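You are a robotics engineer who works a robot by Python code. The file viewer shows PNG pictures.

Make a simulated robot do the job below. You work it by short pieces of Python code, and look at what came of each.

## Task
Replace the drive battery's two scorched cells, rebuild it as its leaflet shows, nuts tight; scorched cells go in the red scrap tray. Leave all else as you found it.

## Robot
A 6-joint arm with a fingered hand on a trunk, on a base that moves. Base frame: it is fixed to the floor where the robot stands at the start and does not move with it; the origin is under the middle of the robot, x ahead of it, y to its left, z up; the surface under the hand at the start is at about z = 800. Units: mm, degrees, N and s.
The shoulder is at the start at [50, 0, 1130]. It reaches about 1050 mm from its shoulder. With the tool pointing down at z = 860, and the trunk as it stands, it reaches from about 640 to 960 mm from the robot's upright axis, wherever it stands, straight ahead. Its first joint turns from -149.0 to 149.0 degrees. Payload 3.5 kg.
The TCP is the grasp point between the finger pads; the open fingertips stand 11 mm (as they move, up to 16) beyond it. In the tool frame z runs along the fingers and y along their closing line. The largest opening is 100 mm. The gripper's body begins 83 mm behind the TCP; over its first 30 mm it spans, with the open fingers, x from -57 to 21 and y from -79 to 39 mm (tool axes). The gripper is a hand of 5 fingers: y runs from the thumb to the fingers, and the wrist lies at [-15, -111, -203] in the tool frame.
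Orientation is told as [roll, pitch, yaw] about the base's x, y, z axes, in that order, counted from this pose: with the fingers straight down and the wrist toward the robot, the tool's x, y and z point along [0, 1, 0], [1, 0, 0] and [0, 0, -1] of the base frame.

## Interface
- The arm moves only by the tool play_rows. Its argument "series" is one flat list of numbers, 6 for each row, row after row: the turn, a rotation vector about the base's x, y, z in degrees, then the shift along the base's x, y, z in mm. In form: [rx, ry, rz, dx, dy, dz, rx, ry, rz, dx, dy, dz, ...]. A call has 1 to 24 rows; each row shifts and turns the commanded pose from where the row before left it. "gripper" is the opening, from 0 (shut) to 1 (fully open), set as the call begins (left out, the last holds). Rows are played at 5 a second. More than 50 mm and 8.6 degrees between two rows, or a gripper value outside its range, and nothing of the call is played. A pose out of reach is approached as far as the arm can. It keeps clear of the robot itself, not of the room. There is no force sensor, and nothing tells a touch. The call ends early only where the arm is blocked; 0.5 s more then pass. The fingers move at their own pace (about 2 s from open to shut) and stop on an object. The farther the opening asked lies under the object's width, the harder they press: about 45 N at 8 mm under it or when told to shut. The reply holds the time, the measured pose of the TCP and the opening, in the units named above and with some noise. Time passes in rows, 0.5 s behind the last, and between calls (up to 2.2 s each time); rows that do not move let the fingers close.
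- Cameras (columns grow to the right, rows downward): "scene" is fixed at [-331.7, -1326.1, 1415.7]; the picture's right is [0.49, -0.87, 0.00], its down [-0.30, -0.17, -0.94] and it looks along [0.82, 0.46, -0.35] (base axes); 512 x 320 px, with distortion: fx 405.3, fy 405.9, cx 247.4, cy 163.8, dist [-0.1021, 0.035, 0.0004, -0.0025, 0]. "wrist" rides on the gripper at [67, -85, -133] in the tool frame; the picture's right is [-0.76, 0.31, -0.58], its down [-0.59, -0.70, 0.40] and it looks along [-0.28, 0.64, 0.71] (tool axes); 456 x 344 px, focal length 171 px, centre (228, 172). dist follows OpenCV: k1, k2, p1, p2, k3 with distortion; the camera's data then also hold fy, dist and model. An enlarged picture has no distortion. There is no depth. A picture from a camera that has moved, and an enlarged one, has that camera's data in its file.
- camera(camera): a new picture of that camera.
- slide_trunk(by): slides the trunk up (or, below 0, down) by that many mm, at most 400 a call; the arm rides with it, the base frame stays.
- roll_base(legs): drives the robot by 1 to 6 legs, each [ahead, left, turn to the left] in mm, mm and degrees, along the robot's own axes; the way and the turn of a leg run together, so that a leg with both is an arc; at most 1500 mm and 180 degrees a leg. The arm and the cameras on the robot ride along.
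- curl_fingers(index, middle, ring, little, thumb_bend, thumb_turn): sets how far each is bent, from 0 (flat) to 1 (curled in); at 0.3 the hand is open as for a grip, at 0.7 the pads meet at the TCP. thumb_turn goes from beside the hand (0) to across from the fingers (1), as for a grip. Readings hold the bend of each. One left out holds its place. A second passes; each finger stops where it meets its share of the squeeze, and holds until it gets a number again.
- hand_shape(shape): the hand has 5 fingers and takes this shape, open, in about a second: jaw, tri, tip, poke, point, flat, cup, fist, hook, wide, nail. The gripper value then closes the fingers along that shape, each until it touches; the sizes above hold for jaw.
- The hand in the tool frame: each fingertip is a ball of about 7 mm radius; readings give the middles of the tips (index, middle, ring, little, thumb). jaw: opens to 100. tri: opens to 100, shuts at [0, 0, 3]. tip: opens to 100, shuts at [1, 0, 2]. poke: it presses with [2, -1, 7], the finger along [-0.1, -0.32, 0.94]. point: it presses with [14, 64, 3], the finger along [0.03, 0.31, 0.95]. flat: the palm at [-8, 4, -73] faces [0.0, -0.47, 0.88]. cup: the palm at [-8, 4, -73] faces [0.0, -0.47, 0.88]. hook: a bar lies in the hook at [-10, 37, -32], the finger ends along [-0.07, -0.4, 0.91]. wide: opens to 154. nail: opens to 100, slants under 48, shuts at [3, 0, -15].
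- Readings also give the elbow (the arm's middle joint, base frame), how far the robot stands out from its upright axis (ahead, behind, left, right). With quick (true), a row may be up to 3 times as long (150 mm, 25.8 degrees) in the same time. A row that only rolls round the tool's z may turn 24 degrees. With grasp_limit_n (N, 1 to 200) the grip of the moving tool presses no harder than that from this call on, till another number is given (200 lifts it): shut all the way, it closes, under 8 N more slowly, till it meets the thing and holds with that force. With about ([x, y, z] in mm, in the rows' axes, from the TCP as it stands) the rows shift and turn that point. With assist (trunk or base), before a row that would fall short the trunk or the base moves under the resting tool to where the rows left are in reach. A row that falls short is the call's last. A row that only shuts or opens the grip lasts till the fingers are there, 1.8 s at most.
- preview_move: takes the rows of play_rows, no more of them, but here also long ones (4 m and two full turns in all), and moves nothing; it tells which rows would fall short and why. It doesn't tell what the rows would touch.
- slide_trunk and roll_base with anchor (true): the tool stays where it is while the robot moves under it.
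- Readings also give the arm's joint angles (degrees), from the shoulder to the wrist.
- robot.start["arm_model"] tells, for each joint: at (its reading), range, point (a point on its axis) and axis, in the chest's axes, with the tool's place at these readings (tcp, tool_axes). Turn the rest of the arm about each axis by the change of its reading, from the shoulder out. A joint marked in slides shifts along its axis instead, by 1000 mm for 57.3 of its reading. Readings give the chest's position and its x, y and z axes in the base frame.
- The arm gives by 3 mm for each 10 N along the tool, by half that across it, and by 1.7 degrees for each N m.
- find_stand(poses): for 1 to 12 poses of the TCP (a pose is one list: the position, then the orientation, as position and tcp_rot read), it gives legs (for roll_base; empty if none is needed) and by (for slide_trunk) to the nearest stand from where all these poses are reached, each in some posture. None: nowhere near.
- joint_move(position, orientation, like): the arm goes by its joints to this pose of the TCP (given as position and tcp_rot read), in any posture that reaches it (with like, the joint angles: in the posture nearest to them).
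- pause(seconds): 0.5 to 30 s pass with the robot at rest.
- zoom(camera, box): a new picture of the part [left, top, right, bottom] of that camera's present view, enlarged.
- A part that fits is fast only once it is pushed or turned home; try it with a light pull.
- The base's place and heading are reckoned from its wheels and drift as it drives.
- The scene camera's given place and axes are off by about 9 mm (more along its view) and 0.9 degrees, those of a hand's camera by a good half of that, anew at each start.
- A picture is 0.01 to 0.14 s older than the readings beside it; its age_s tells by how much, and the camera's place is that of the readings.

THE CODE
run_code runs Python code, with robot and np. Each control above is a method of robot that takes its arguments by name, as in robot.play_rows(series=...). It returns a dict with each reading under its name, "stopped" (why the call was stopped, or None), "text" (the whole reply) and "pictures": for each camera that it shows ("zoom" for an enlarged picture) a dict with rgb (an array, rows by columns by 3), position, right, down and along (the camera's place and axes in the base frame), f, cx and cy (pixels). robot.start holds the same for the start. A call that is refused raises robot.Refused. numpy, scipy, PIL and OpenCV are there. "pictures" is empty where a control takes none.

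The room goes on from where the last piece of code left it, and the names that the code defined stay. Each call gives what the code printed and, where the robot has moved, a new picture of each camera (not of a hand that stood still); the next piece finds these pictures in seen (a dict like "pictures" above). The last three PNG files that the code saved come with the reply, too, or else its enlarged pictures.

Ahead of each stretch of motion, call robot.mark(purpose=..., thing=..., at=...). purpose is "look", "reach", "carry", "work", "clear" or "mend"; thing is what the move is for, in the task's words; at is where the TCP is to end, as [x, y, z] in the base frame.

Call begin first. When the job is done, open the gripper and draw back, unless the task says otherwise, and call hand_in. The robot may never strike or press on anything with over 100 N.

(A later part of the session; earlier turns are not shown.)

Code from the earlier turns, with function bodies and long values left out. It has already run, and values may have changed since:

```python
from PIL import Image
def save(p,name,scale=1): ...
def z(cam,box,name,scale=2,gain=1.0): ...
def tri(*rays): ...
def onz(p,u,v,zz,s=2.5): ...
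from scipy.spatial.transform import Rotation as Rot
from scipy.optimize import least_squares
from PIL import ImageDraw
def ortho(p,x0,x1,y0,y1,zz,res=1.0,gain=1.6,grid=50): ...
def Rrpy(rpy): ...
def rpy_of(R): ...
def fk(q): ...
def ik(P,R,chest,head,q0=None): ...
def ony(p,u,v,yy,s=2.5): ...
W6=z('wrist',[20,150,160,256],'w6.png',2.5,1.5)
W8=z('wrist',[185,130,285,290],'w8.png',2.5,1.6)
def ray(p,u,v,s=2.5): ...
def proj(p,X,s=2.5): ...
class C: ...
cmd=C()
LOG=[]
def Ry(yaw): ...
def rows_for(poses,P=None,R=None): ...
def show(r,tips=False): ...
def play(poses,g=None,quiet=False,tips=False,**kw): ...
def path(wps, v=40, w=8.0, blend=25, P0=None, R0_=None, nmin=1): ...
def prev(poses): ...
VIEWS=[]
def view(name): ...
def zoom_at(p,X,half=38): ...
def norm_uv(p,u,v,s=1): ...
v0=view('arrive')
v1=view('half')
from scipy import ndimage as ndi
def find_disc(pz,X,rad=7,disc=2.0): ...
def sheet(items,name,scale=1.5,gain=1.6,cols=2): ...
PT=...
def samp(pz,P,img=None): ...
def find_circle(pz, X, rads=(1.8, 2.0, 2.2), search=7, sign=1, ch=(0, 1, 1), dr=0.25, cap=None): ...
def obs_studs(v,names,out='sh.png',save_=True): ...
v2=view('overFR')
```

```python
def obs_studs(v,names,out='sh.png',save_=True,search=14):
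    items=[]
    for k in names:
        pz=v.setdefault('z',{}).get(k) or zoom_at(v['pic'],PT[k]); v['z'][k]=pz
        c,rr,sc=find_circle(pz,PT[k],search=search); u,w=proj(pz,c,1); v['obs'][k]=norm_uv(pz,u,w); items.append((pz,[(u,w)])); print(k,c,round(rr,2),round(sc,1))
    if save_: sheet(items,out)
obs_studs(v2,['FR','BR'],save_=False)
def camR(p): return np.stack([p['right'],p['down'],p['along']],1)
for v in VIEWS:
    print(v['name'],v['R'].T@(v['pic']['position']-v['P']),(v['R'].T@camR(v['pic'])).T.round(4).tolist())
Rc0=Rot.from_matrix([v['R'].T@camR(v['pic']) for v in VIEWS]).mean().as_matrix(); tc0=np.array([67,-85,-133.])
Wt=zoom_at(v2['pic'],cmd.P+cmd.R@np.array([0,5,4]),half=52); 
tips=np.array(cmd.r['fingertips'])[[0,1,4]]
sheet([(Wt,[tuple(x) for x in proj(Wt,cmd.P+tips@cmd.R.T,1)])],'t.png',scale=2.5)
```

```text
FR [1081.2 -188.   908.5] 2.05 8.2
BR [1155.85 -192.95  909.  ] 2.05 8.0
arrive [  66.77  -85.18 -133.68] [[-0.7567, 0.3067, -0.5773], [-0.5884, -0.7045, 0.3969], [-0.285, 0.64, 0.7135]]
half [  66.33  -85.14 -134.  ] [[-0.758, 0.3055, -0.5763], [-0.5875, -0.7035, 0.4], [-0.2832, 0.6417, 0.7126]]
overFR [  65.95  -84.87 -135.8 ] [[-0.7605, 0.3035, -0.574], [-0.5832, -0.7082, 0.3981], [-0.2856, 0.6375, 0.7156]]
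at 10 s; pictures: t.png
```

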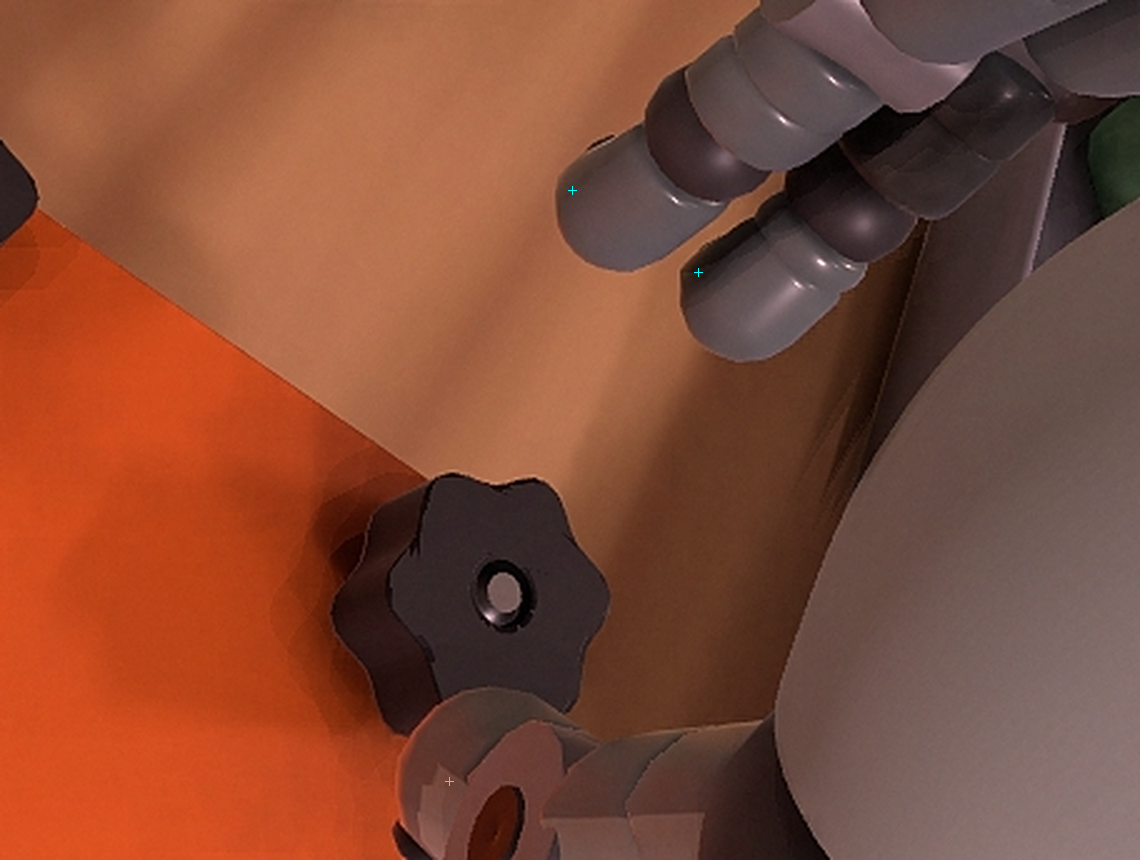

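```python
Rc0=Rrpy([0,0,0.02]).T@camR(robot.start['pictures']['wrist']); Rc0=Rot.from_matrix(Rc0).as_matrix()
def tcp_from_pic(p):
    R=Rot.from_matrix(camR(p)@Rc0.T).as_matrix(); return p['position']-R@tc0,R
v0['rd']=dict(position=[1142.6,-305.8,1065.1],tcp_rot=[-0.1,0,0]); v1['rd']=LOG[0][2]; v2['rd']=LOG[1][2]
def view(name):
    p=robot.camera(camera='wrist')['pictures']['wrist']
    v=dict(name=name,P=cmd.P.copy(),R=cmd.R.copy(),pic=p,obs={},rd={k:x for k,x in cmd.r.items() if k!='pictures'}); VIEWS.append(v); return v
def vpose(v):
    Pa,Ra=tcp_from_pic(v['pic']); Pb=np.array(v['rd']['position']); Rb=Rrpy(v['rd']['tcp_rot'])
    w=0 if v.get('load') else 1
    return (Pa+Pb+w*v['P'])/(2+w),Rot.from_matrix([Ra,Rb]).mean().as_matrix()
for v in VIEWS:
    Pa,Ra=tcp_from_pic(v['pic']); print(v['name'],Pa-v['P'],np.array(v['rd']['position'])-v['P'],rpy_of(Ra),v['rd']['tcp_rot'])
TIPOBS=[(np.array([8.8,29.0,4.8]),norm_uv(Wt,619,209,2.5)),(np.array([-7.7,30.2,4.6]),norm_uv(Wt,742,300,2.5)),(np.array([-0.9,-29.9,3.1]),norm_uv(Wt,487,777,2.5)),
        (np.array([8.9,55.8,-0.1]),norm_uv(W8,585,182,2.5)),(np.array([-8.8,56.7,3.5]),norm_uv(W8,636,234,2.5))]
PT['lFR']=np.array([1079.3,-200,890.])
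cal=C(); cal.t=tc0.copy(); cal.R=Rc0.copy()
def BA(views=None,tipsig=1.5,verbose=True,level=('FR','BR','FL','BL'),sp=0.6,sr=0.06):
    views=[v for v in (views or VIEWS) if v['obs']]
    names=[k for k in PT if sum(k in v['obs'] for v in views)>=2 or (k in level and any(k in v['obs'] for v in views))]
    base=[vpose(v) for v in views]; n=len(views)
    def unpack(x):
        return tc0+x[:3],Rc0@Rot.from_rotvec(x[3:6],degrees=True).as_matrix(),x[6:6+6*n].reshape(n,6),dict(zip(names,x[6+6*n:].reshape(-1,3)))
    def f(x,rep=False):
        t,Rc,d,pts=unpack(x); res=[x[:3]/3.5,x[3:6]/0.4,(d[:,:3]/sp).ravel(),(d[:,3:]/sr).ravel()]
        for v,(P,R),dd in zip(views,base,d):
            R=Rot.from_rotvec(dd[3:],degrees=True).as_matrix()@R; P=P+dd[:3]; c=P+R@t; RR=R@Rc
            v['fit']=(P,R)
            for k,uv in v['obs'].items():
                if k in pts:
                    q=RR.T@(pts[k]-c); e=(q[:2]/q[2]-uv)*q[2]; res.append(e/(0.15 if k in level else 0.3))
                    if rep and np.abs(e).max()>0.5: print('  big',v['name'],k,e)
        for X,uv in TIPOBS:
            q=Rc.T@(X-t); e=(q[:2]/q[2]-uv)*q[2]; res.append(e/tipsig)
            if rep and verbose>1: print('  tip',e)
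        zs=np.array([pts[k][2] for k in level if k in pts]); res.append((zs-zs.mean())/0.2)
        return np.concatenate(res)
    x0=np.r_[np.zeros(6+6*n),np.concatenate([PT[k] for k in names])]
    s=least_squares(f,x0,loss='soft_l1',f_scale=2.0); f(s.x,True); t,Rc,d,pts=unpack(s.x)
    cov=np.linalg.pinv(s.jac.T@s.jac); sd=np.sqrt(np.diag(cov))
    cal.t=t; cal.R=Rc
    if verbose:
        print('cost',round(s.cost,1),'mount',s.x[:6],'sd',sd[:6])
        for i,k in enumerate(names): print(' ',k,pts[k],sd[6+6*n+3*i:9+6*n+3*i])
        if verbose>1:
            for v,dd in zip(views,d): print('  ',v['name'],dd, v['fit'][0]-v['P'])
    for k in names: PT[k]=pts[k].copy()
def fix(pz,v):
    # picture with calibrated pose
    P,R=v.get('fit') or vpose(v); q=dict(pz); RR=R@cal.R
    q['position']=P+R@cal.t; q['right'],q['down'],q['along']=RR[:,0],RR[:,1],RR[:,2]; return q
BA(tipsig=100,verbose=2); BA(verbose=2)
```

```text
arrive [-0.49 -0.58  0.65] [ 0.1  0.2 -0.4] [-0.23  0.14  0.03] [-0.1, 0, 0]
half [-0.58 -0.41  1.02] [-0.6  0.7  0.6] [ -0.02   0.   -44.98] [0.1, 0.1, -45.0]
overFR [-1.3  0.8  2.4] [-0.2  1.   0.6] [  0.06   0.22 -93.29] [0.1, 0.2, -93.2]
  tip [ 2.08 -1.97]
  tip [ 2.15 -3.02]
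  tip [ 3.62 -0.43]
  tip [ 3.24 -2.6 ]
  tip [ 2.61 -3.04]
cost 2.1 mount [ 3.9  -3.81 -0.02 -0.02 -0.14 -0.03] sd [1.56 1.83 3.49 0.33 0.32 0.35]
  FR [1089.52 -181.61  912.52] [1.27 1.02 4.15]
  BR [1161.68 -186.43  912.59] [0.84 0.78 4.16]
  lFR [1074.87 -195.47  895.65] [1.38 1.08 4.34]
   arrive [-0.01  0.24  0.08  0.01  0.   -0.  ] [-0.14  0.11  0.16]
   half [-0.31 -0.33 -0.09 -0.01  0.   -0.  ] [-0.7  -0.23  0.45]
   overFR [0.32 0.09 0.01 0.   0.   0.01] [-0.18  0.69  1.01]
  tip [-0.45  0.19]
  tip [-0.58 -0.95]
  tip [1.16 0.89]
  tip [ 0.64 -0.12]
  tip [-0.17 -0.67]
cost 3.8 mount [ 4.01 -3.35 -4.06  0.06 -0.11 -0.19] sd [1.31 1.47 1.35 0.33 0.29 0.3 ]
  FR [1089.9  -182.06  917.38] [0.87 0.89 1.63]
  BR [1161.85 -186.65  917.44] [0.67 0.72 1.67]
  lFR [1075.33 -195.94  900.6 ] [0.93 0.98 1.89]
   arrive [-0.02  0.23  0.02  0.01  0.   -0.  ] [-0.15  0.1   0.1 ]
   half [-0.37 -0.36 -0.08 -0.01  0.   -0.  ] [-0.77 -0.26  0.46]
   overFR [0.4  0.12 0.06 0.   0.   0.01] [-0.1   0.72  1.06]
at 10 s; pictures: none, as the robot has not moved
```

```python
def hold(n=1): return [(cmd.P.copy(),cmd.R.copy()) for _ in range(n)]
play(path([([1090,-182.7,914.0],Ry(-93))],v=10))
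v3=view('atFR'); obs_studs(v3,['FR','BR'],save_=False)
r=play(hold(1),g=0,tips=True)
v4=view('gripFR'); v4['load']=1
pz=zoom_at(v4['pic'],PT['FR']); 
sheet([(v3['z']['FR'],[]),(pz,[])],'sh.png')
S=z('scene',[150,105,215,146],'s.png',2,1.8)
```

```text
t 11.3 cmd [1090.  -182.7  914. ] [  0.   0. -93.] | err [-1.6  0.4  2.1] [ 0.2  -0.01 -0.1 ] open 43.8 stop None q [-16.2, 89.2, 0.0, 10.0, -35.0, -100.6, 106.2] chest z 1129.6
FR [1085.25 -183.36  917.38] 1.95 7.2
BR [1155.7  -188.2   917.44] 1.95 7.8
t 13.3 cmd [1090.  -182.7  914. ] [  0.   0. -93.] | err [-0.9  1.5  1.7] [ 0.2  -0.01 -0.1 ] open 12.7 stop None q [-16.2, 89.1, 0.0, 10.0, -35.0, -100.6, 106.2] chest z 1129.6
  tips [[10.0, 15.1, 3.8], [-10.3, 12.8, 3.0], [-23.1, -19.0, -47.3], [-31.5, -17.1, -56.2], [-0.3, -16.5, 2.9]] bend [0.63, 0.66, 0.97, 1.0, 0.65, 1.0]
at 13 s; pictures: scene, wrist, sh.png, s.png
```

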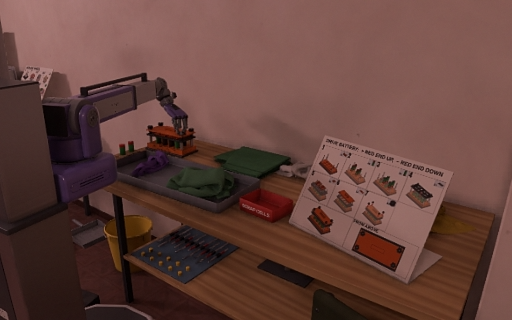

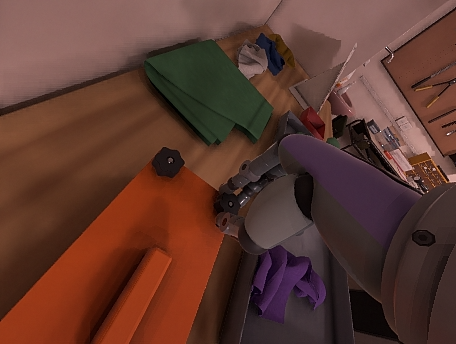

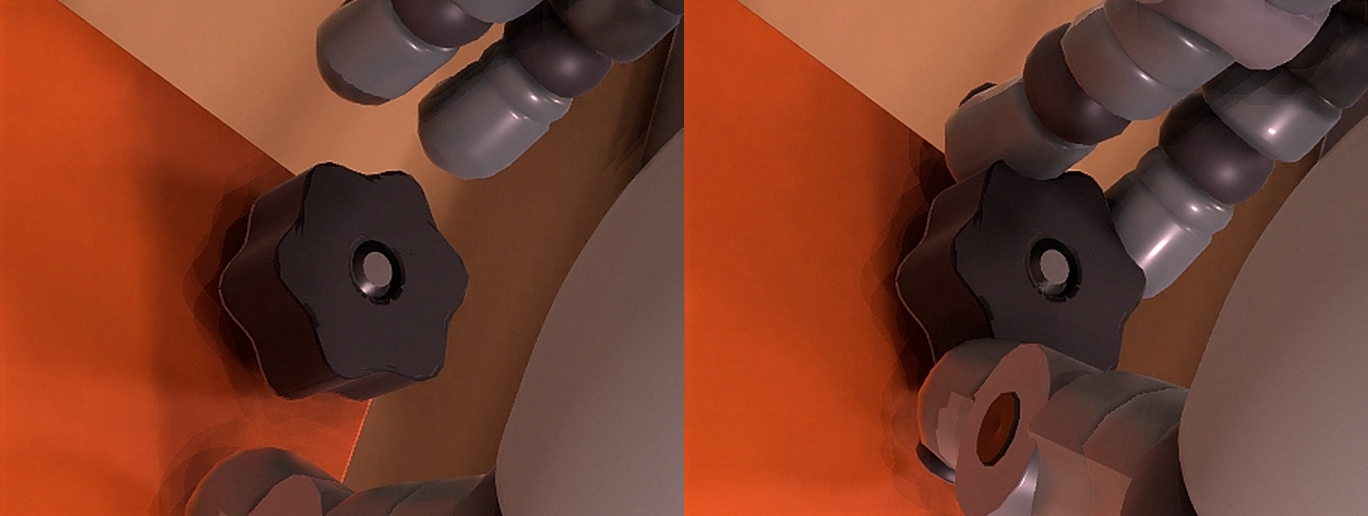

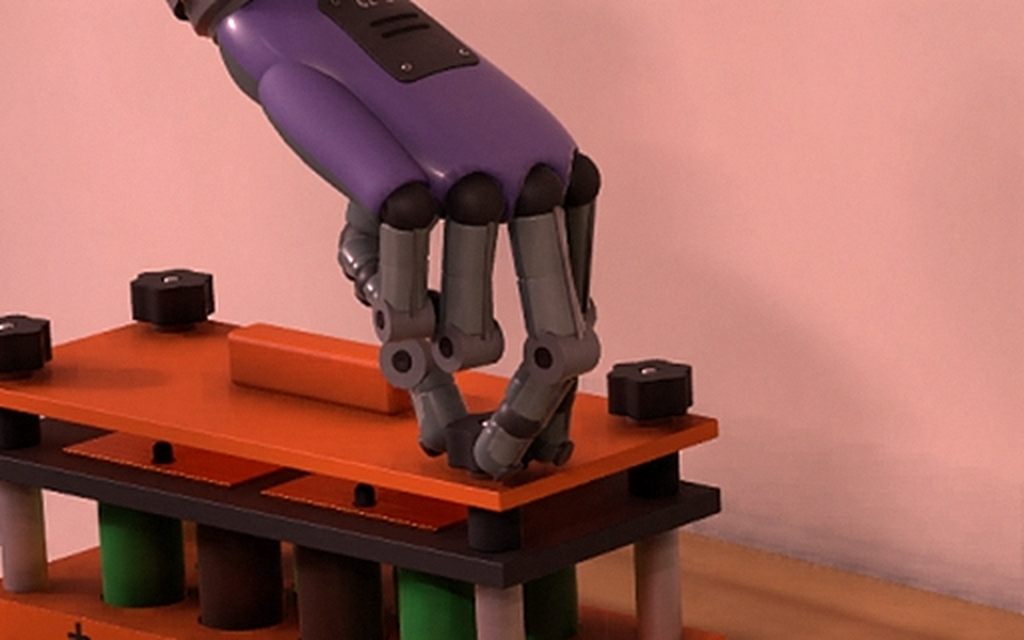

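```python
def yaw_now(): return rpy_of(cmd.R)[2]
def roll_poses(deg,step=22,first=None):
    n=max(1,int(np.ceil(abs(deg)/step+ (1 if abs(deg)>40 else 0)))); wt=np.ones(n)
    if n>=3: wt[0]=wt[-1]=0.5
    s=np.cumsum(wt)/wt.sum()*deg
    return [(cmd.P.copy(),Rot.from_euler('z',a,degrees=True).as_matrix()@cmd.R) for a in s]
obs_studs(v4,['FR','BR'],save_=False)
robot.mark(purpose='work',thing='front right nut',at=[1090,-182.7,914])
r=play(roll_poses(90,step=15),tips=True)
v5=view('FR90'); v5['load']=1
obs_studs(v5,['FR'],save_=False)
S=z('scene',[150,105,215,146],'s.png',2,1.8)
sheet([(v5['z']['FR'],[])],'sh.png')
```

```text
FR [1086.15 -183.16  917.38] 1.95 8.3
BR [1156.3  -188.05  917.44] 1.95 8.2
t 15.1 cmd [1090.  -182.7  914. ] [ 0.  0. -3.] | err [-1.1 -0.4  2.3] [-0.22 -0.39  0.2 ] open 12.1 stop None q [-6.7, 88.8, 0.0, 2.8, -7.4, -52.0, 12.0] chest z 1131.0
  tips [[9.9, 13.7, 4.2], [-10.0, 12.5, 3.6], [-23.1, -19.6, -55.3], [-31.8, -17.2, -61.9], [-0.3, -16.5, 2.9]] bend [0.64, 0.67, 1.0, 1.0, 0.65, 1.0]
FR [1090.5  -185.51  917.38] 1.95 6.1
at 15 s; pictures: scene, wrist, s.png, sh.png
```

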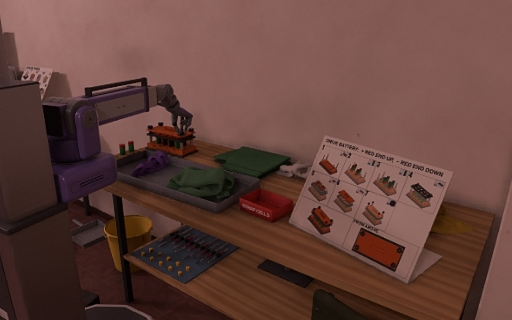

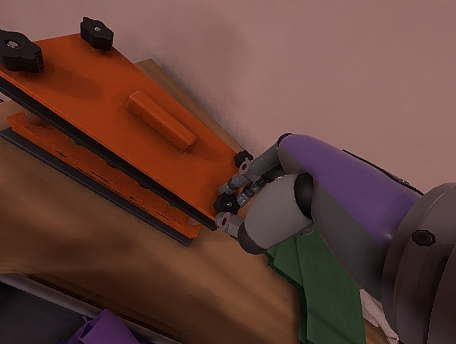

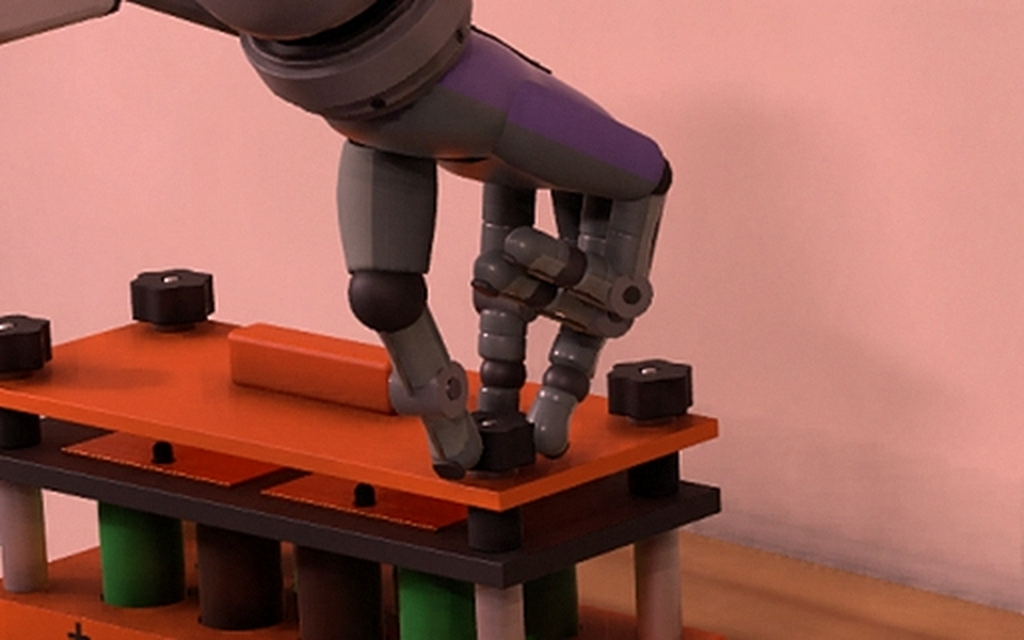

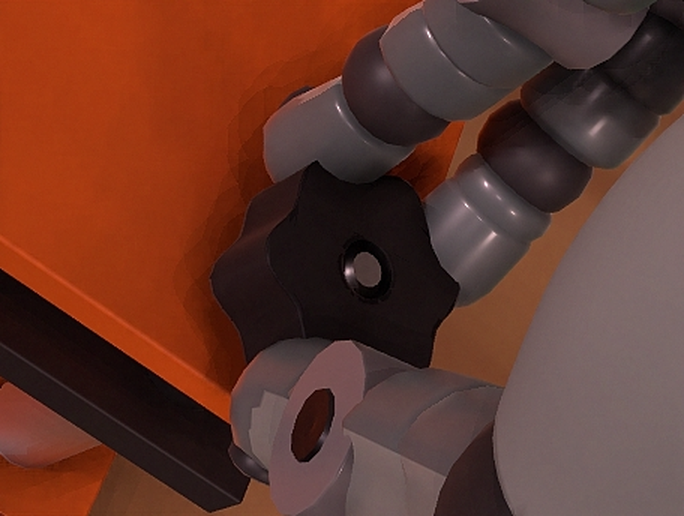

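```python
def zoom_v(v,X,half=38): return fix(zoom_at(fix(v['pic'],v),X,half),v)
def obs_studs(v,names,out='sh.png',save_=True,search=5,minsc=4):
    items=[]
    for k in names:
        pz=zoom_v(v,PT[k]); v.setdefault('z',{})[k]=pz
        c,rr,sc=find_circle(pz,PT[k],search=search); u,w=proj(pz,c,1)
        if sc>minsc: v['obs'][k]=norm_uv(pz,u,w)
        items.append((pz,[(u,w)])); print(k,c,round(rr,2),round(sc,1))
    if save_: sheet(items,out)
PT['FL']=np.array([1102.8,17.5,917.4]); PT['BL']=np.array([1174.7,13,917.4])
obs_studs(v5,['FL','BL','BR'],out='a.png',search=8.5)
r=play(roll_poses(90,step=20),tips=True)
v6=view('FR180'); v6['load']=1
obs_studs(v6,['FR','FL','BL','BR'],search=6)
S=z('scene',[150,105,215,146],'s.png',2,1.8)
```

```text
FL [1102.65   19.05  917.4 ] 2.0 9.6
BL [1175.1   14.6  917.4] 2.05 7.7
BR [1162.45 -186.8   917.44] 1.85 4.7
t 16.8 cmd [1090.  -182.7  914. ] [ 0.  0. 87.] | err [-2.2  1.1  2.3] [ 0.29 -0.11  0.3 ] open 11.2 stop None q [3.6, 89.1, 0.0, 9.7, 37.3, -89.8, -91.5] chest z 1130.3
  tips [[9.8, 13.5, 3.6], [-9.2, 14.4, 3.0], [-23.1, -19.6, -55.3], [-31.8, -17.2, -61.9], [-4.5, -15.5, 1.9]] bend [0.65, 0.65, 1.0, 1.0, 0.65, 1.0]
FR [1088.5  -181.16  917.38] 2.0 9.9
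FL [1100.95   18.15  917.4 ] 2.1 6.5
BL [1168.4    11.45  917.4 ] 1.85 0.7
BR [1163.1  -185.95  917.44] 2.0 1.1
at 17 s; pictures: scene, wrist, a.png, sh.png, s.png
```

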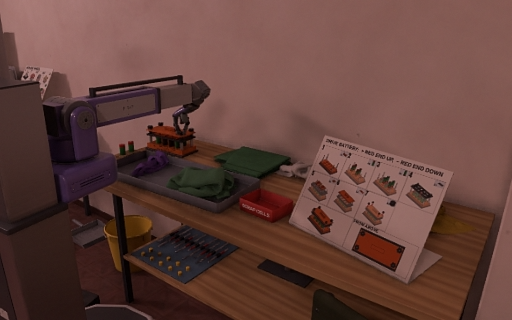

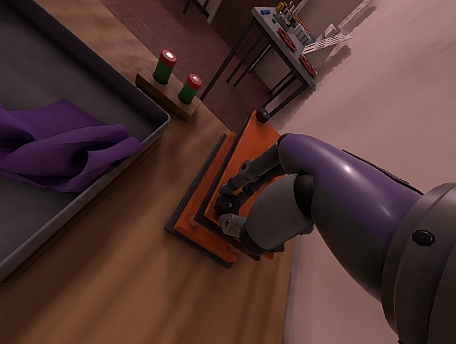

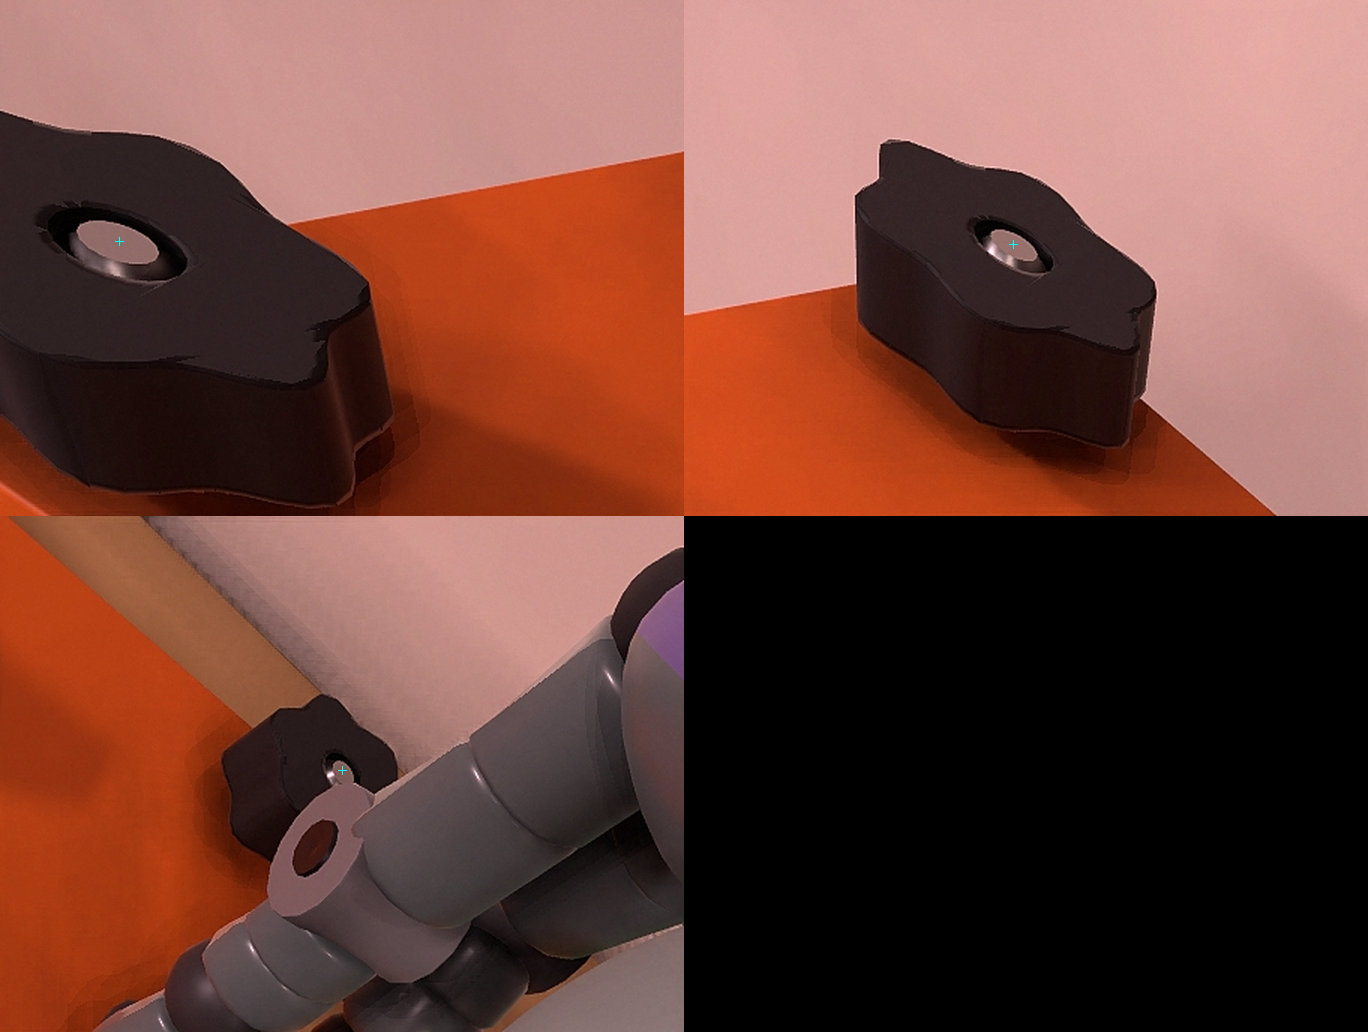

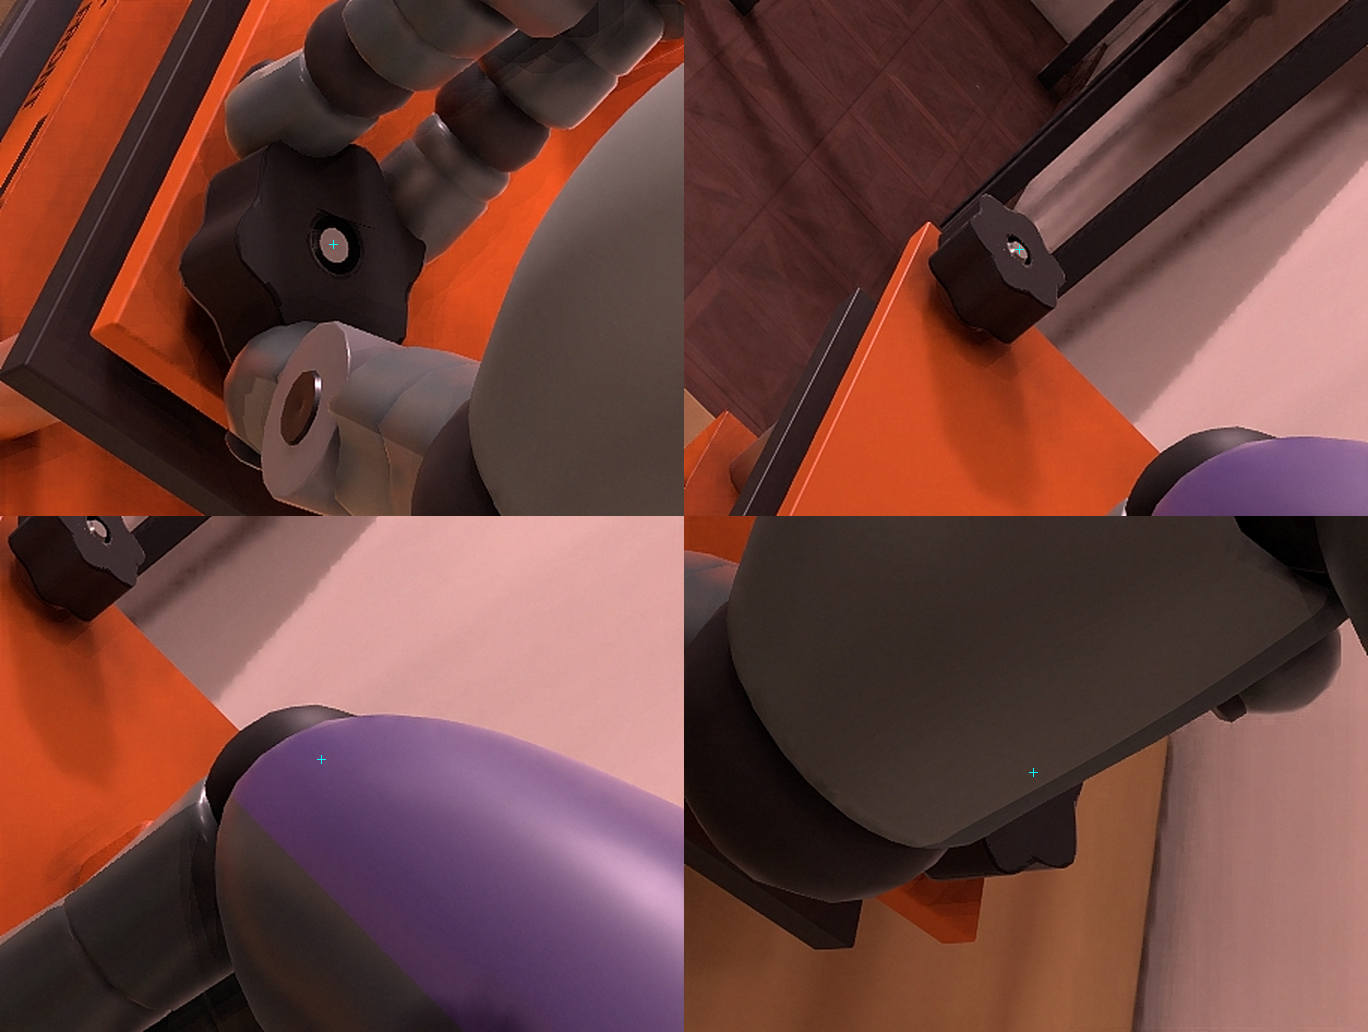

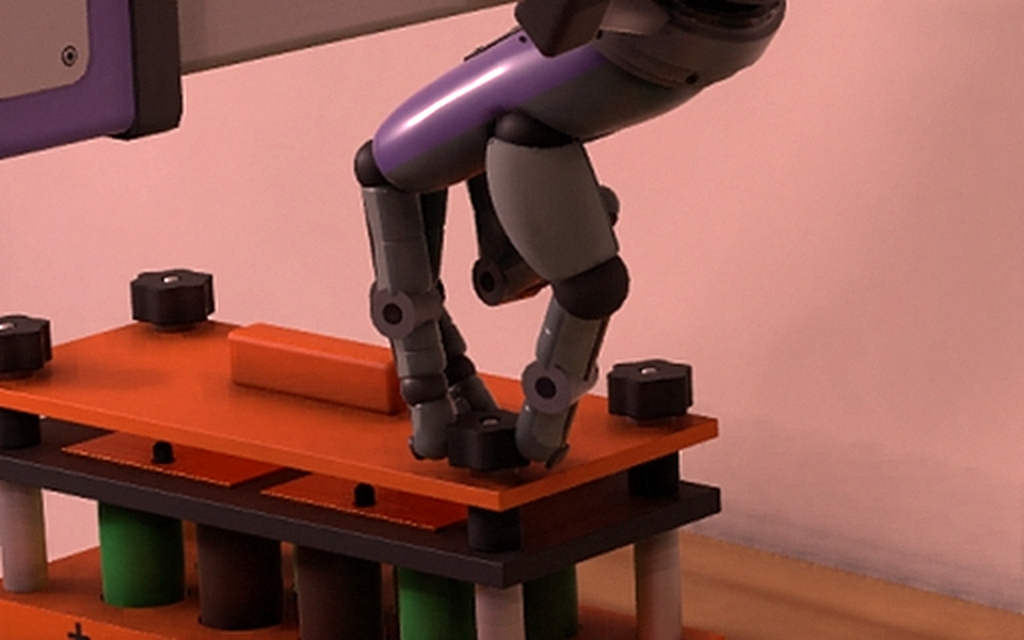

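```python
v5['obs'].pop('BR',None)
BA(verbose=2)
play(hold(1)+roll_poses(-180),g=0.38,tips=True)
v7=view('FRback1')
obs_studs(v7,['FR','BR'],search=4)
```

```text
tip [-0.53 -0.07]
  tip [-0.72 -1.21]
  tip [1.08 0.33]
  tip [ 0.53 -0.24]
  tip [-0.34 -0.79]
cost 7.0 mount [ 3.66 -4.48 -4.26  0.27 -0.1  -0.25] sd [0.9  0.79 1.11 0.27 0.16 0.19]
  FR [1089.24 -181.92  917.77] [0.34 0.34 1.08]
  BR [1161.28 -186.37  917.87] [0.4  0.41 1.1 ]
  FL [1101.43   19.2   917.77] [1.12 1.47 1.11]
  BL [1173.85   15.06  917.8 ] [1.39 1.61 1.11]
  lFR [1074.76 -195.87  900.96] [0.4  0.44 1.42]
   arrive [-0.15  0.44  0.12  0.01  0.01 -0.01] [-0.28  0.32  0.21]
   half [-0.6  -0.41  0.03 -0.01  0.01 -0.  ] [-1.   -0.31  0.57]
   overFR [-0.11 -0.16  0.28 -0.    0.    0.  ] [-0.61  0.44  1.28]
   atFR [ 0.29 -0.05  0.01  0.    0.    0.  ] [-0.97  0.29  1.61]
   gripFR [-0.04  0.06 -0.28  0.    0.01  0.01] [-1.62  1.67  1.56]
   FR90 [ 0.13  0.5  -0.52  0.   -0.   -0.01] [-1.3  -0.24  2.1 ]
   FR180 [ 0.46 -0.36  0.33  0.01 -0.    0.01] [-1.1   0.03  3.26]
t 20.7 cmd [1090.  -182.7  914. ] [  0.   0. -93.] | err [-0.8  0.7 -0.1] [-0.11 -0.19 -0.2 ] open 40.0 stop None q [-16.3, 89.0, 0.0, 10.0, -35.4, -100.4, 106.4] chest z 1130.3
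  tips [[9.2, 25.7, 3.0], [-9.3, 26.2, 2.8], [-24.3, -17.1, -41.3], [-33.0, -16.3, -48.9], [0.4, -26.7, 2.5]] bend [0.55, 0.55, 0.94, 0.96, 0.54, 1.0]
FR [1088.94 -181.87  917.77] 2.0 8.7
BR [1160.88 -186.47  917.87] 2.0 8.2
at 21 s; pictures: scene, wrist, sh.png
```

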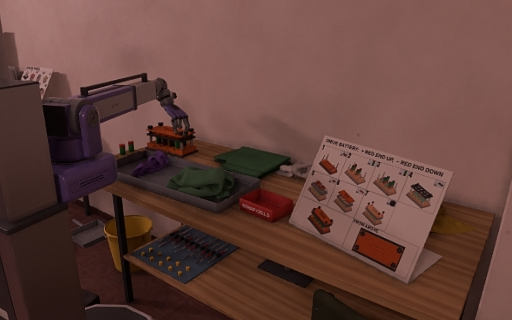

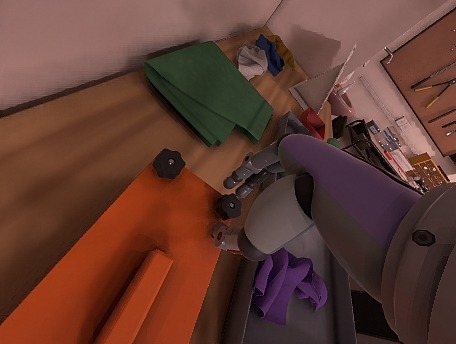

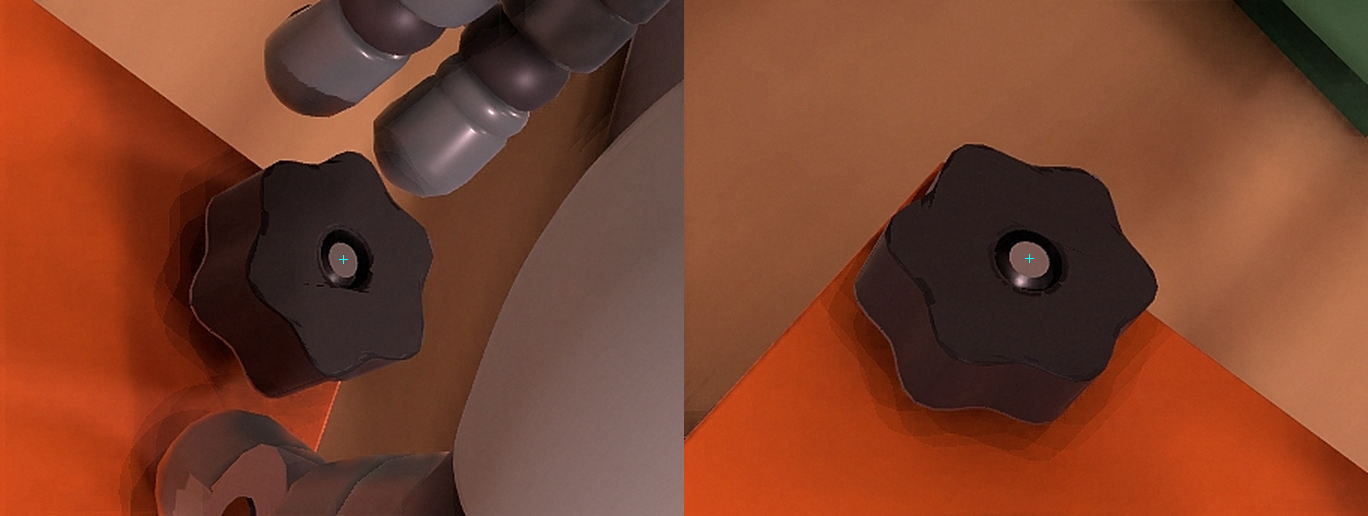

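```python
NS=dict(r0=12.3,a=1.15,h=13.0)
def nut_edges(pz,c,phi,ns=None):
    ns=ns or NS
    th=np.linspace(0,2*np.pi,120,endpoint=False); k=6*(th-np.radians(phi))
    r=ns['r0']+ns['a']*np.cos(k); dr=-6*ns['a']*np.sin(k)
    e=np.stack([np.cos(th),np.sin(th),0*th],-1); t=np.stack([-np.sin(th),np.cos(th),0*th],-1)
    n=e*r[:,None]-t*dr[:,None]; n/=np.linalg.norm(n,axis=1)[:,None]
    P=np.array(c)+e*r[:,None]; vd=pz['position']-np.array(c); vd[2]=0; vd/=np.linalg.norm(vd)
    f=n@vd; g=e@vd
    top=(f<-0.05)&(g<-0.25); bot=(f>0.05)&(g>0.25)
    return np.r_[P[top],P[bot]-[0,0,ns['h']]],np.r_[n[top],n[bot]]
def nut_score(pz,img,c,phi,ns=None,d=0.4):
    P,n=nut_edges(pz,c,phi,ns); x=samp(pz,P+n*d,img)-samp(pz,P-n*d,img)
    return np.tanh(x/0.25).mean()+0.3*np.tanh(x/1.0).mean()
def nut_img(pz,s=1.0): return ndi.gaussian_filter(np.log(np.asarray(pz['rgb']).astype(float)[...,0]+8),s)
from scipy.optimize import minimize
def fit_nut(pz,c,free='z',zr=3,xr=4,shape=False):
    img=nut_img(pz,2.0); c=np.array(c,float); best=(-9,)
    if free=='z': cand=[c+[0,0,dz] for dz in np.arange(-1,zr+.1,0.5)]
    else: cand=[c+[dx,dy,0] for dx in np.arange(-xr,xr+.1,1.) for dy in np.arange(-xr,xr+.1,1.)]
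    for cc in cand:
        for phi in range(0,60,6):
            s=nut_score(pz,img,cc,phi,d=0.8)
            if s>best[0]: best=(s,cc,phi)
    _,c,phi=best; img=nut_img(pz,1.0)
    def un(x):
        cc=c+([0,0,x[1]] if free=='z' else [x[1],x[2],0]); ns=dict(NS)
        if shape: ns=dict(r0=NS['r0']+x[3],a=NS['a']+x[4],h=NS['h']+x[5])
        return cc,phi+x[0]*4,ns
    n=6 if shape else (2 if free=='z' else 3)
    s=minimize(lambda x:-nut_score(pz,img,*un(x)),np.zeros(n),method='Nelder-Mead',options=dict(initial_simplex=np.r_[np.zeros((1,n)),np.eye(n)*0.5],xatol=0.01,fatol=1e-4,maxfev=1500))
    cc,ph,ns=un(s.x); return cc,ph%60,-s.fun,ns
def stud_here(pz,k):
    c,rr,sc=find_circle(pz,PT[k],search=4); return c
items=[]
for v,k in ((v3,'FR'),(v3,'BR'),(v7,'FR'),(v7,'BR'),(v1,'FR'),(v1,'BR'),(v5,'BL')):
    pz=fix(v['z'][k],v); c=stud_here(pz,k); res=fit_nut(pz,c,shape=True); print(v['name'],k,res[0]-c,round(res[1],1),round(res[2],2),{a:round(b,2) for a,b in res[3].items()})
    items.append((pz,[tuple(x) for x in proj(pz,nut_edges(pz,res[0],res[1],res[3])[0][::3],1)]))
sheet([items[0],items[2]],'sh.png')
```

```text
atFR FR [0.   0.   0.43] 27.3 0.95 {'r0': np.float64(11.7), 'a': np.float64(0.96), 'h': np.float64(17.93)}
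atFR BR [ 0.   0.  -0.1] 26.5 1.15 {'r0': np.float64(12.17), 'a': np.float64(1.21), 'h': np.float64(11.82)}
FRback1 FR [0.   0.   0.42] 44.4 0.68 {'r0': np.float64(12.08), 'a': np.float64(0.71), 'h': np.float64(13.29)}
FRback1 BR [ 0.    0.   -0.16] 26.4 1.15 {'r0': np.float64(12.2), 'a': np.float64(1.2), 'h': np.float64(11.65)}
half FR [ 0.    0.   -0.53] 26.4 1.14 {'r0': np.float64(12.34), 'a': np.float64(1.12), 'h': np.float64(11.75)}
half BR [ 0.    0.   -0.47] 26.4 1.17 {'r0': np.float64(12.36), 'a': np.float64(1.12), 'h': np.float64(11.34)}
FR90 BL [ 0.   0.  -0.2] 25.9 1.16 {'r0': np.float64(12.27), 'a': np.float64(1.2), 'h': np.float64(11.95)}
at 21 s; pictures: sh.png
```

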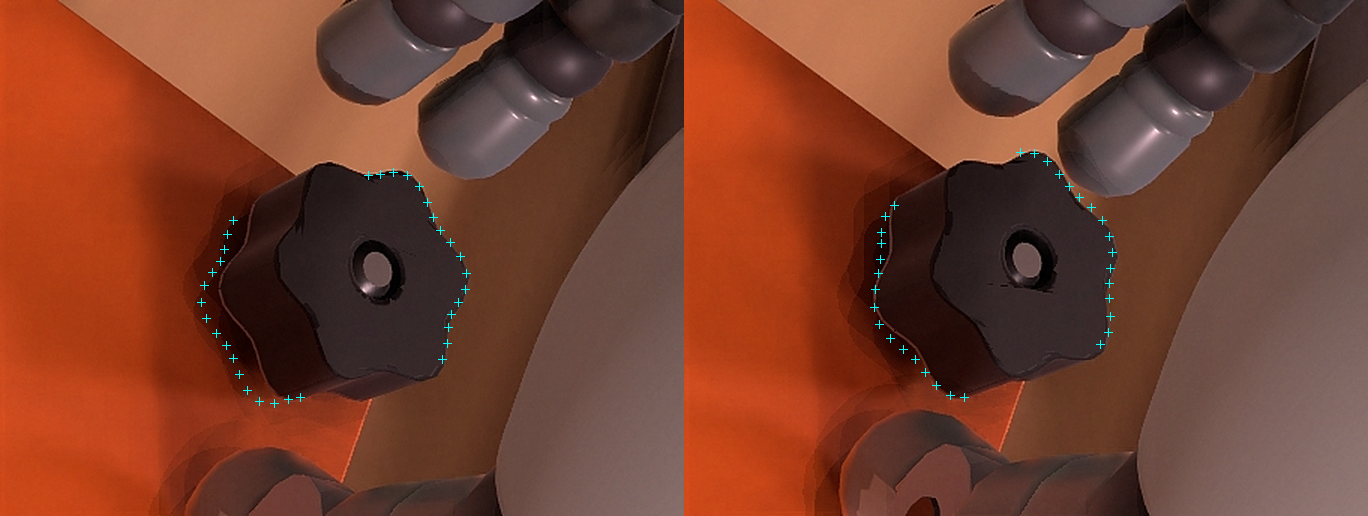

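```python
NS.update(r0=12.25,a=1.2,h=11.8)
ch=np.array([401.5,-252.2,1130])
for k in ('FR','BR','FL','BL'):
  for dz in (0,60):
    P=PT[k]+[0,0,-3]; oks=[]
    for sg in (1,-1):
        q=None
        for yw in range(0,181,3):
            q,ok=ik(P,Ry(sg*yw),ch+[0,0,dz],0,q)
            if not ok: oks.append((sg*(yw-3),q.round(0).tolist())); break
    print(k,dz,oks)
for a,b in ((-106,134),(-116,124)):
    rows=[[0,0,a+93,0,0,0],[0,0,(b-a)/2,0,0,0],[0,0,(b-a)/2,0,0,0]]
    print(robot.preview_move(series=[float(x) for x in np.ravel(rows)])['text'][:400])
```

```text
FR 0 [(135, [-1.0, 89.0, 0.0, 14.0, 27.0, -115.0, -131.0]), (-120, [-14.0, 89.0, 0.0, 13.0, -27.0, -115.0, 131.0])]
FR 60 [(147, [-2.0, 84.0, 0.0, 15.0, 21.0, -115.0, -144.0]), (-132, [-13.0, 84.0, 0.0, 14.0, -21.0, -115.0, 144.0])]
BR 0 [(135, [-0.0, 89.0, 0.0, 19.0, 27.0, -116.0, -132.0]), (-123, [-12.0, 89.0, 0.0, 17.0, -26.0, -116.0, 132.0])]
BR 60 [(141, [-1.0, 85.0, 0.0, 19.0, 23.0, -114.0, -139.0]), (-132, [-11.0, 85.0, 0.0, 18.0, -22.0, -115.0, 142.0])]
FL 0 [(153, [-18.0, 89.0, 0.0, 18.0, 26.0, -116.0, -132.0]), (-105, [-30.0, 89.0, 0.0, 17.0, -27.0, -116.0, 132.0])]
FL 60 [(162, [-19.0, 85.0, 0.0, 19.0, 22.0, -115.0, -142.0]), (-117, [-28.0, 85.0, 0.0, 18.0, -20.0, -116.0, 145.0])]
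BL 0 [(117, [-13.0, 89.0, 0.0, 19.0, 36.0, -100.0, -104.0]), (-93, [-28.0, 89.0, 0.0, 19.0, -32.0, -109.0, 119.0])]
BL 60 [(117, [-13.0, 85.0, 0.0, 19.0, 35.0, -96.0, -107.0]), (-90, [-28.0, 85.0, 0.0, 19.0, -32.0, -104.0, 119.0])]
every row is in reach
fingertips at the last pose, as now bent (base frame): [[1065.0, -170.0, 912.0], [1078.0, -157.0, 913.0], [1118.0, -178.0, 957.0], [1124.0, -171.0, 965.0], [1108.0, -201.0, 913.0]]
every row is in reach
fingertips at the last pose, as now bent (base frame): [[1067.0, -165.0, 912.0], [1082.0, -155.0, 913.0], [1119.0, -183.0, 957.0], [1126.0, -177.0, 965.0], [1104.0, -204.0, 913.0]]
at 21 s; pictures: scene, wrist
```

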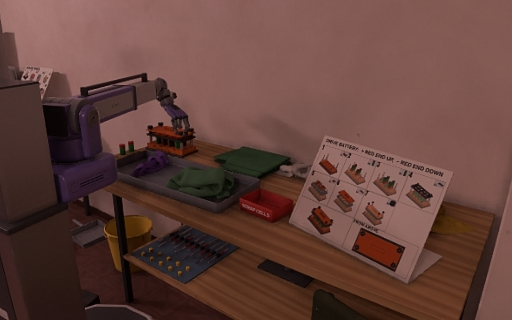

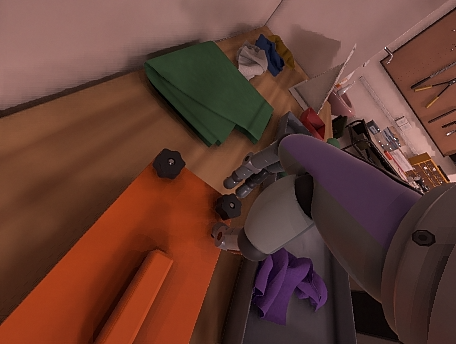

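```python
def studs_pose(v,names=('FR','BR','FL','BL')):
    pass
def turn_to(yaw,P=None,step=22):
    d=yaw-yaw_now(); ps=[]
    if P is not None and np.linalg.norm(np.array(P)-cmd.P)>1e-6:
        a=np.clip(d,-7,7); R1=Rot.from_euler('z',a,degrees=True).as_matrix()@cmd.R; ps=[(np.array(P,float),R1)]; d-=a
    else: P=cmd.P.copy(); R1=cmd.R
    if abs(d)>1e-6:
        n=max(1,int(np.ceil(abs(d)/step+(0.5 if abs(d)>30 else 0)))); wt=np.ones(n)
        if n>=2: wt[-1]=0.5
        for a in np.cumsum(wt)/wt.sum()*d: ps.append((np.array(P,float),Rot.from_euler('z',a,degrees=True).as_matrix()@R1))
    return ps
def nut_state(k,v,zr=4,guess=0):
    pz=zoom_v(v,PT[k]); c,rr,sc=find_circle(pz,PT[k],search=3)
    c0=c if sc>5 else PT[k]
    res=fit_nut(pz,c0+[0,0,guess],zr=zr)
    print(k,'stud',(c-PT[k]).round(2),round(sc,1),'rise',round(res[0][2]-c0[2]+0.2,2),'phi',round(res[1],1),'score',round(res[2],2))
    return pz,res
Pn=np.array([1090.1,-182.3,914.0])
play(turn_to(-105.6,Pn),quiet=True)
play(hold(1),g=0,grasp_limit_n=25,tips=True)
play(turn_to(74.4,Pn+[0,0,2.5]),tips=True)
v=view('FRs2'); v['load']=1
pz,res=nut_state('FR',v)
S=robot.zoom(camera='scene',box=[140,112,225,165])['pictures']['zoom']
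sheet([(pz,[]),(S,[])],'sh.png')
```

```text
t 23.2 cmd [1090.1 -182.3  914. ] [   0.     0.  -105.6] | err [-0.4  2.1  0.7] [0.12 0.07 0.  ] open 17.2 stop None q [-15.6, 89.1, 0.0, 11.4, -32.5, -107.4, 116.3] chest z 1129.6
  tips [[9.0, 14.9, 3.9], [-7.5, 15.7, 3.3], [-22.5, -17.9, -45.4], [-31.0, -18.1, -55.1], [-1.0, -16.9, 1.7]] bend [0.64, 0.64, 0.96, 0.99, 0.64, 1.0]
t 25.9 cmd [1090.1 -182.3  916.5] [ 0.   0.  74.4] | err [ 0.9  1.1 -1.3] [0. 0. 0.] open 15.2 stop None q [3.6, 89.2, 0.0, 8.2, 36.5, -82.2, -81.1] chest z 1130.6
  tips [[10.1, 14.8, 3.7], [-8.3, 14.9, 2.8], [-23.2, -18.6, -54.0], [-31.6, -16.5, -61.7], [1.5, -15.6, 3.0]] bend [0.64, 0.64, 1.0, 1.0, 0.62, 1.0]
FR stud [ 1.05 -0.25  0.  ] 9.4 rise 0.88 phi 31.3 score 0.87
at 26 s; pictures: scene, wrist, sh.png
```

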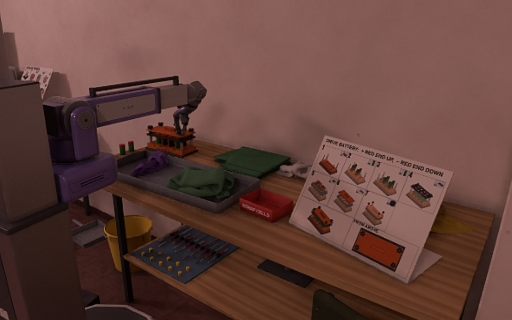

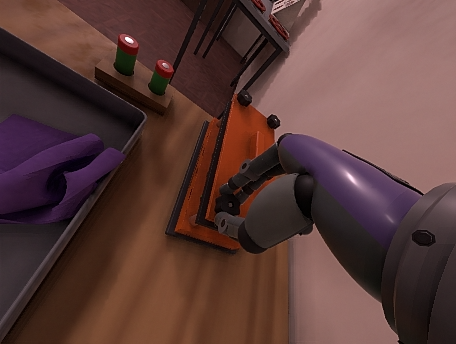

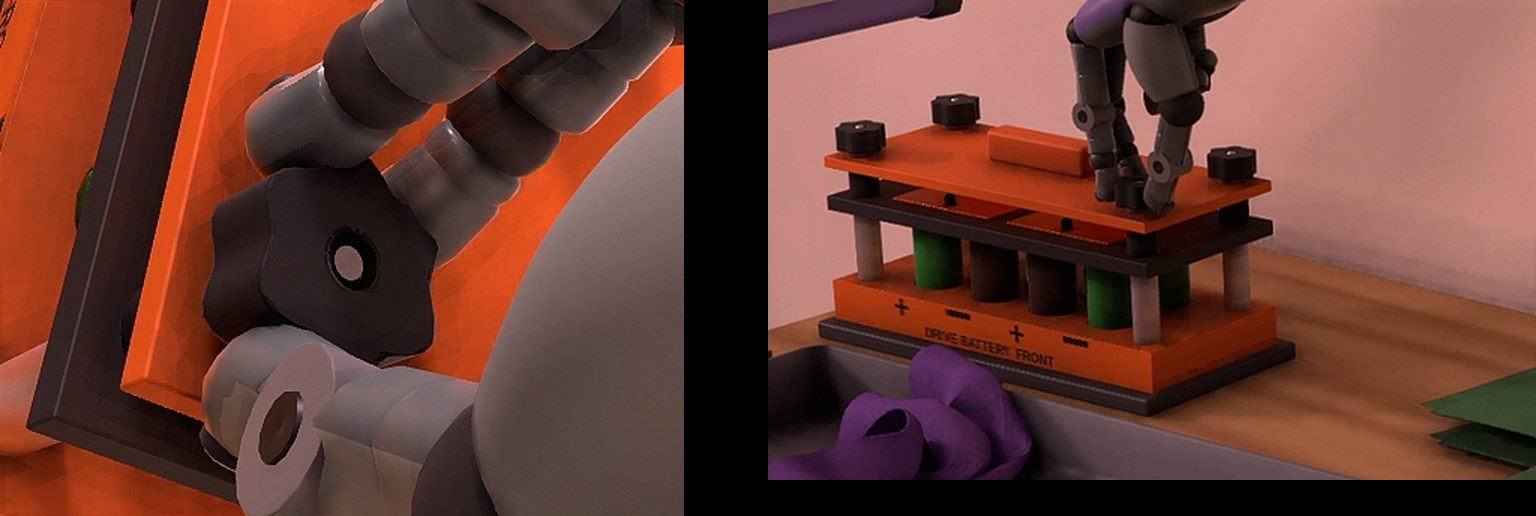

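```python
turns={'FR':365.}
def stroke(k,P,y0,y1,pull=2.5,force=25,first=False):
    if not first: play(hold(1)+turn_to(y0,P),g=0.36,quiet=True)
    play(hold(1)+turn_to(y1,np.array(P)+[0,0,pull]),g=0,grasp_limit_n=force)
    turns[k]=turns.get(k,0)+(y1-y0)
items=[]
for i in range(2):
    stroke('FR',Pn+[0,0,turns['FR']/360-0.5],-105.6,74.4)
    v=view('FRs'); v['load']=1
    pz,res=nut_state('FR',v,zr=6); items.append((pz,[]))
    rise=res[0][2]-PT['FR'][2]+0.2; print('expected',turns['FR']/360)
    if rise>turns['FR']/360+0.9: break
sheet(items,'sh.png')
```

```text
t 32.9 cmd [1090.1 -182.3  917. ] [ 0.   0.  74.4] | err [ 0.2  0.2 -0.3] [-0.05 -0.19  0.  ] open 15.0 stop None q [3.6, 89.2, 0.0, 8.2, 36.5, -82.1, -81.0] chest z 1129.6
FR stud [0.85 0.2  0.  ] 8.1 rise 1.38 phi 28.9 score 0.88
expected 1.5138888888888888
t 40.3 cmd [1090.1 -182.3  917.5] [ 0.   0.  74.4] | err [-0.8  1.   0.5] [-0.05 -0.19  0.  ] open 14.1 stop None q [3.5, 89.3, 0.0, 8.2, 36.4, -82.0, -80.9] chest z 1129.4
FR stud [ 0.25 -0.3   0.  ] 6.2 rise 1.85 phi 27.2 score 0.88
expected 2.013888888888889
at 40 s; pictures: scene, wrist, sh.png
```

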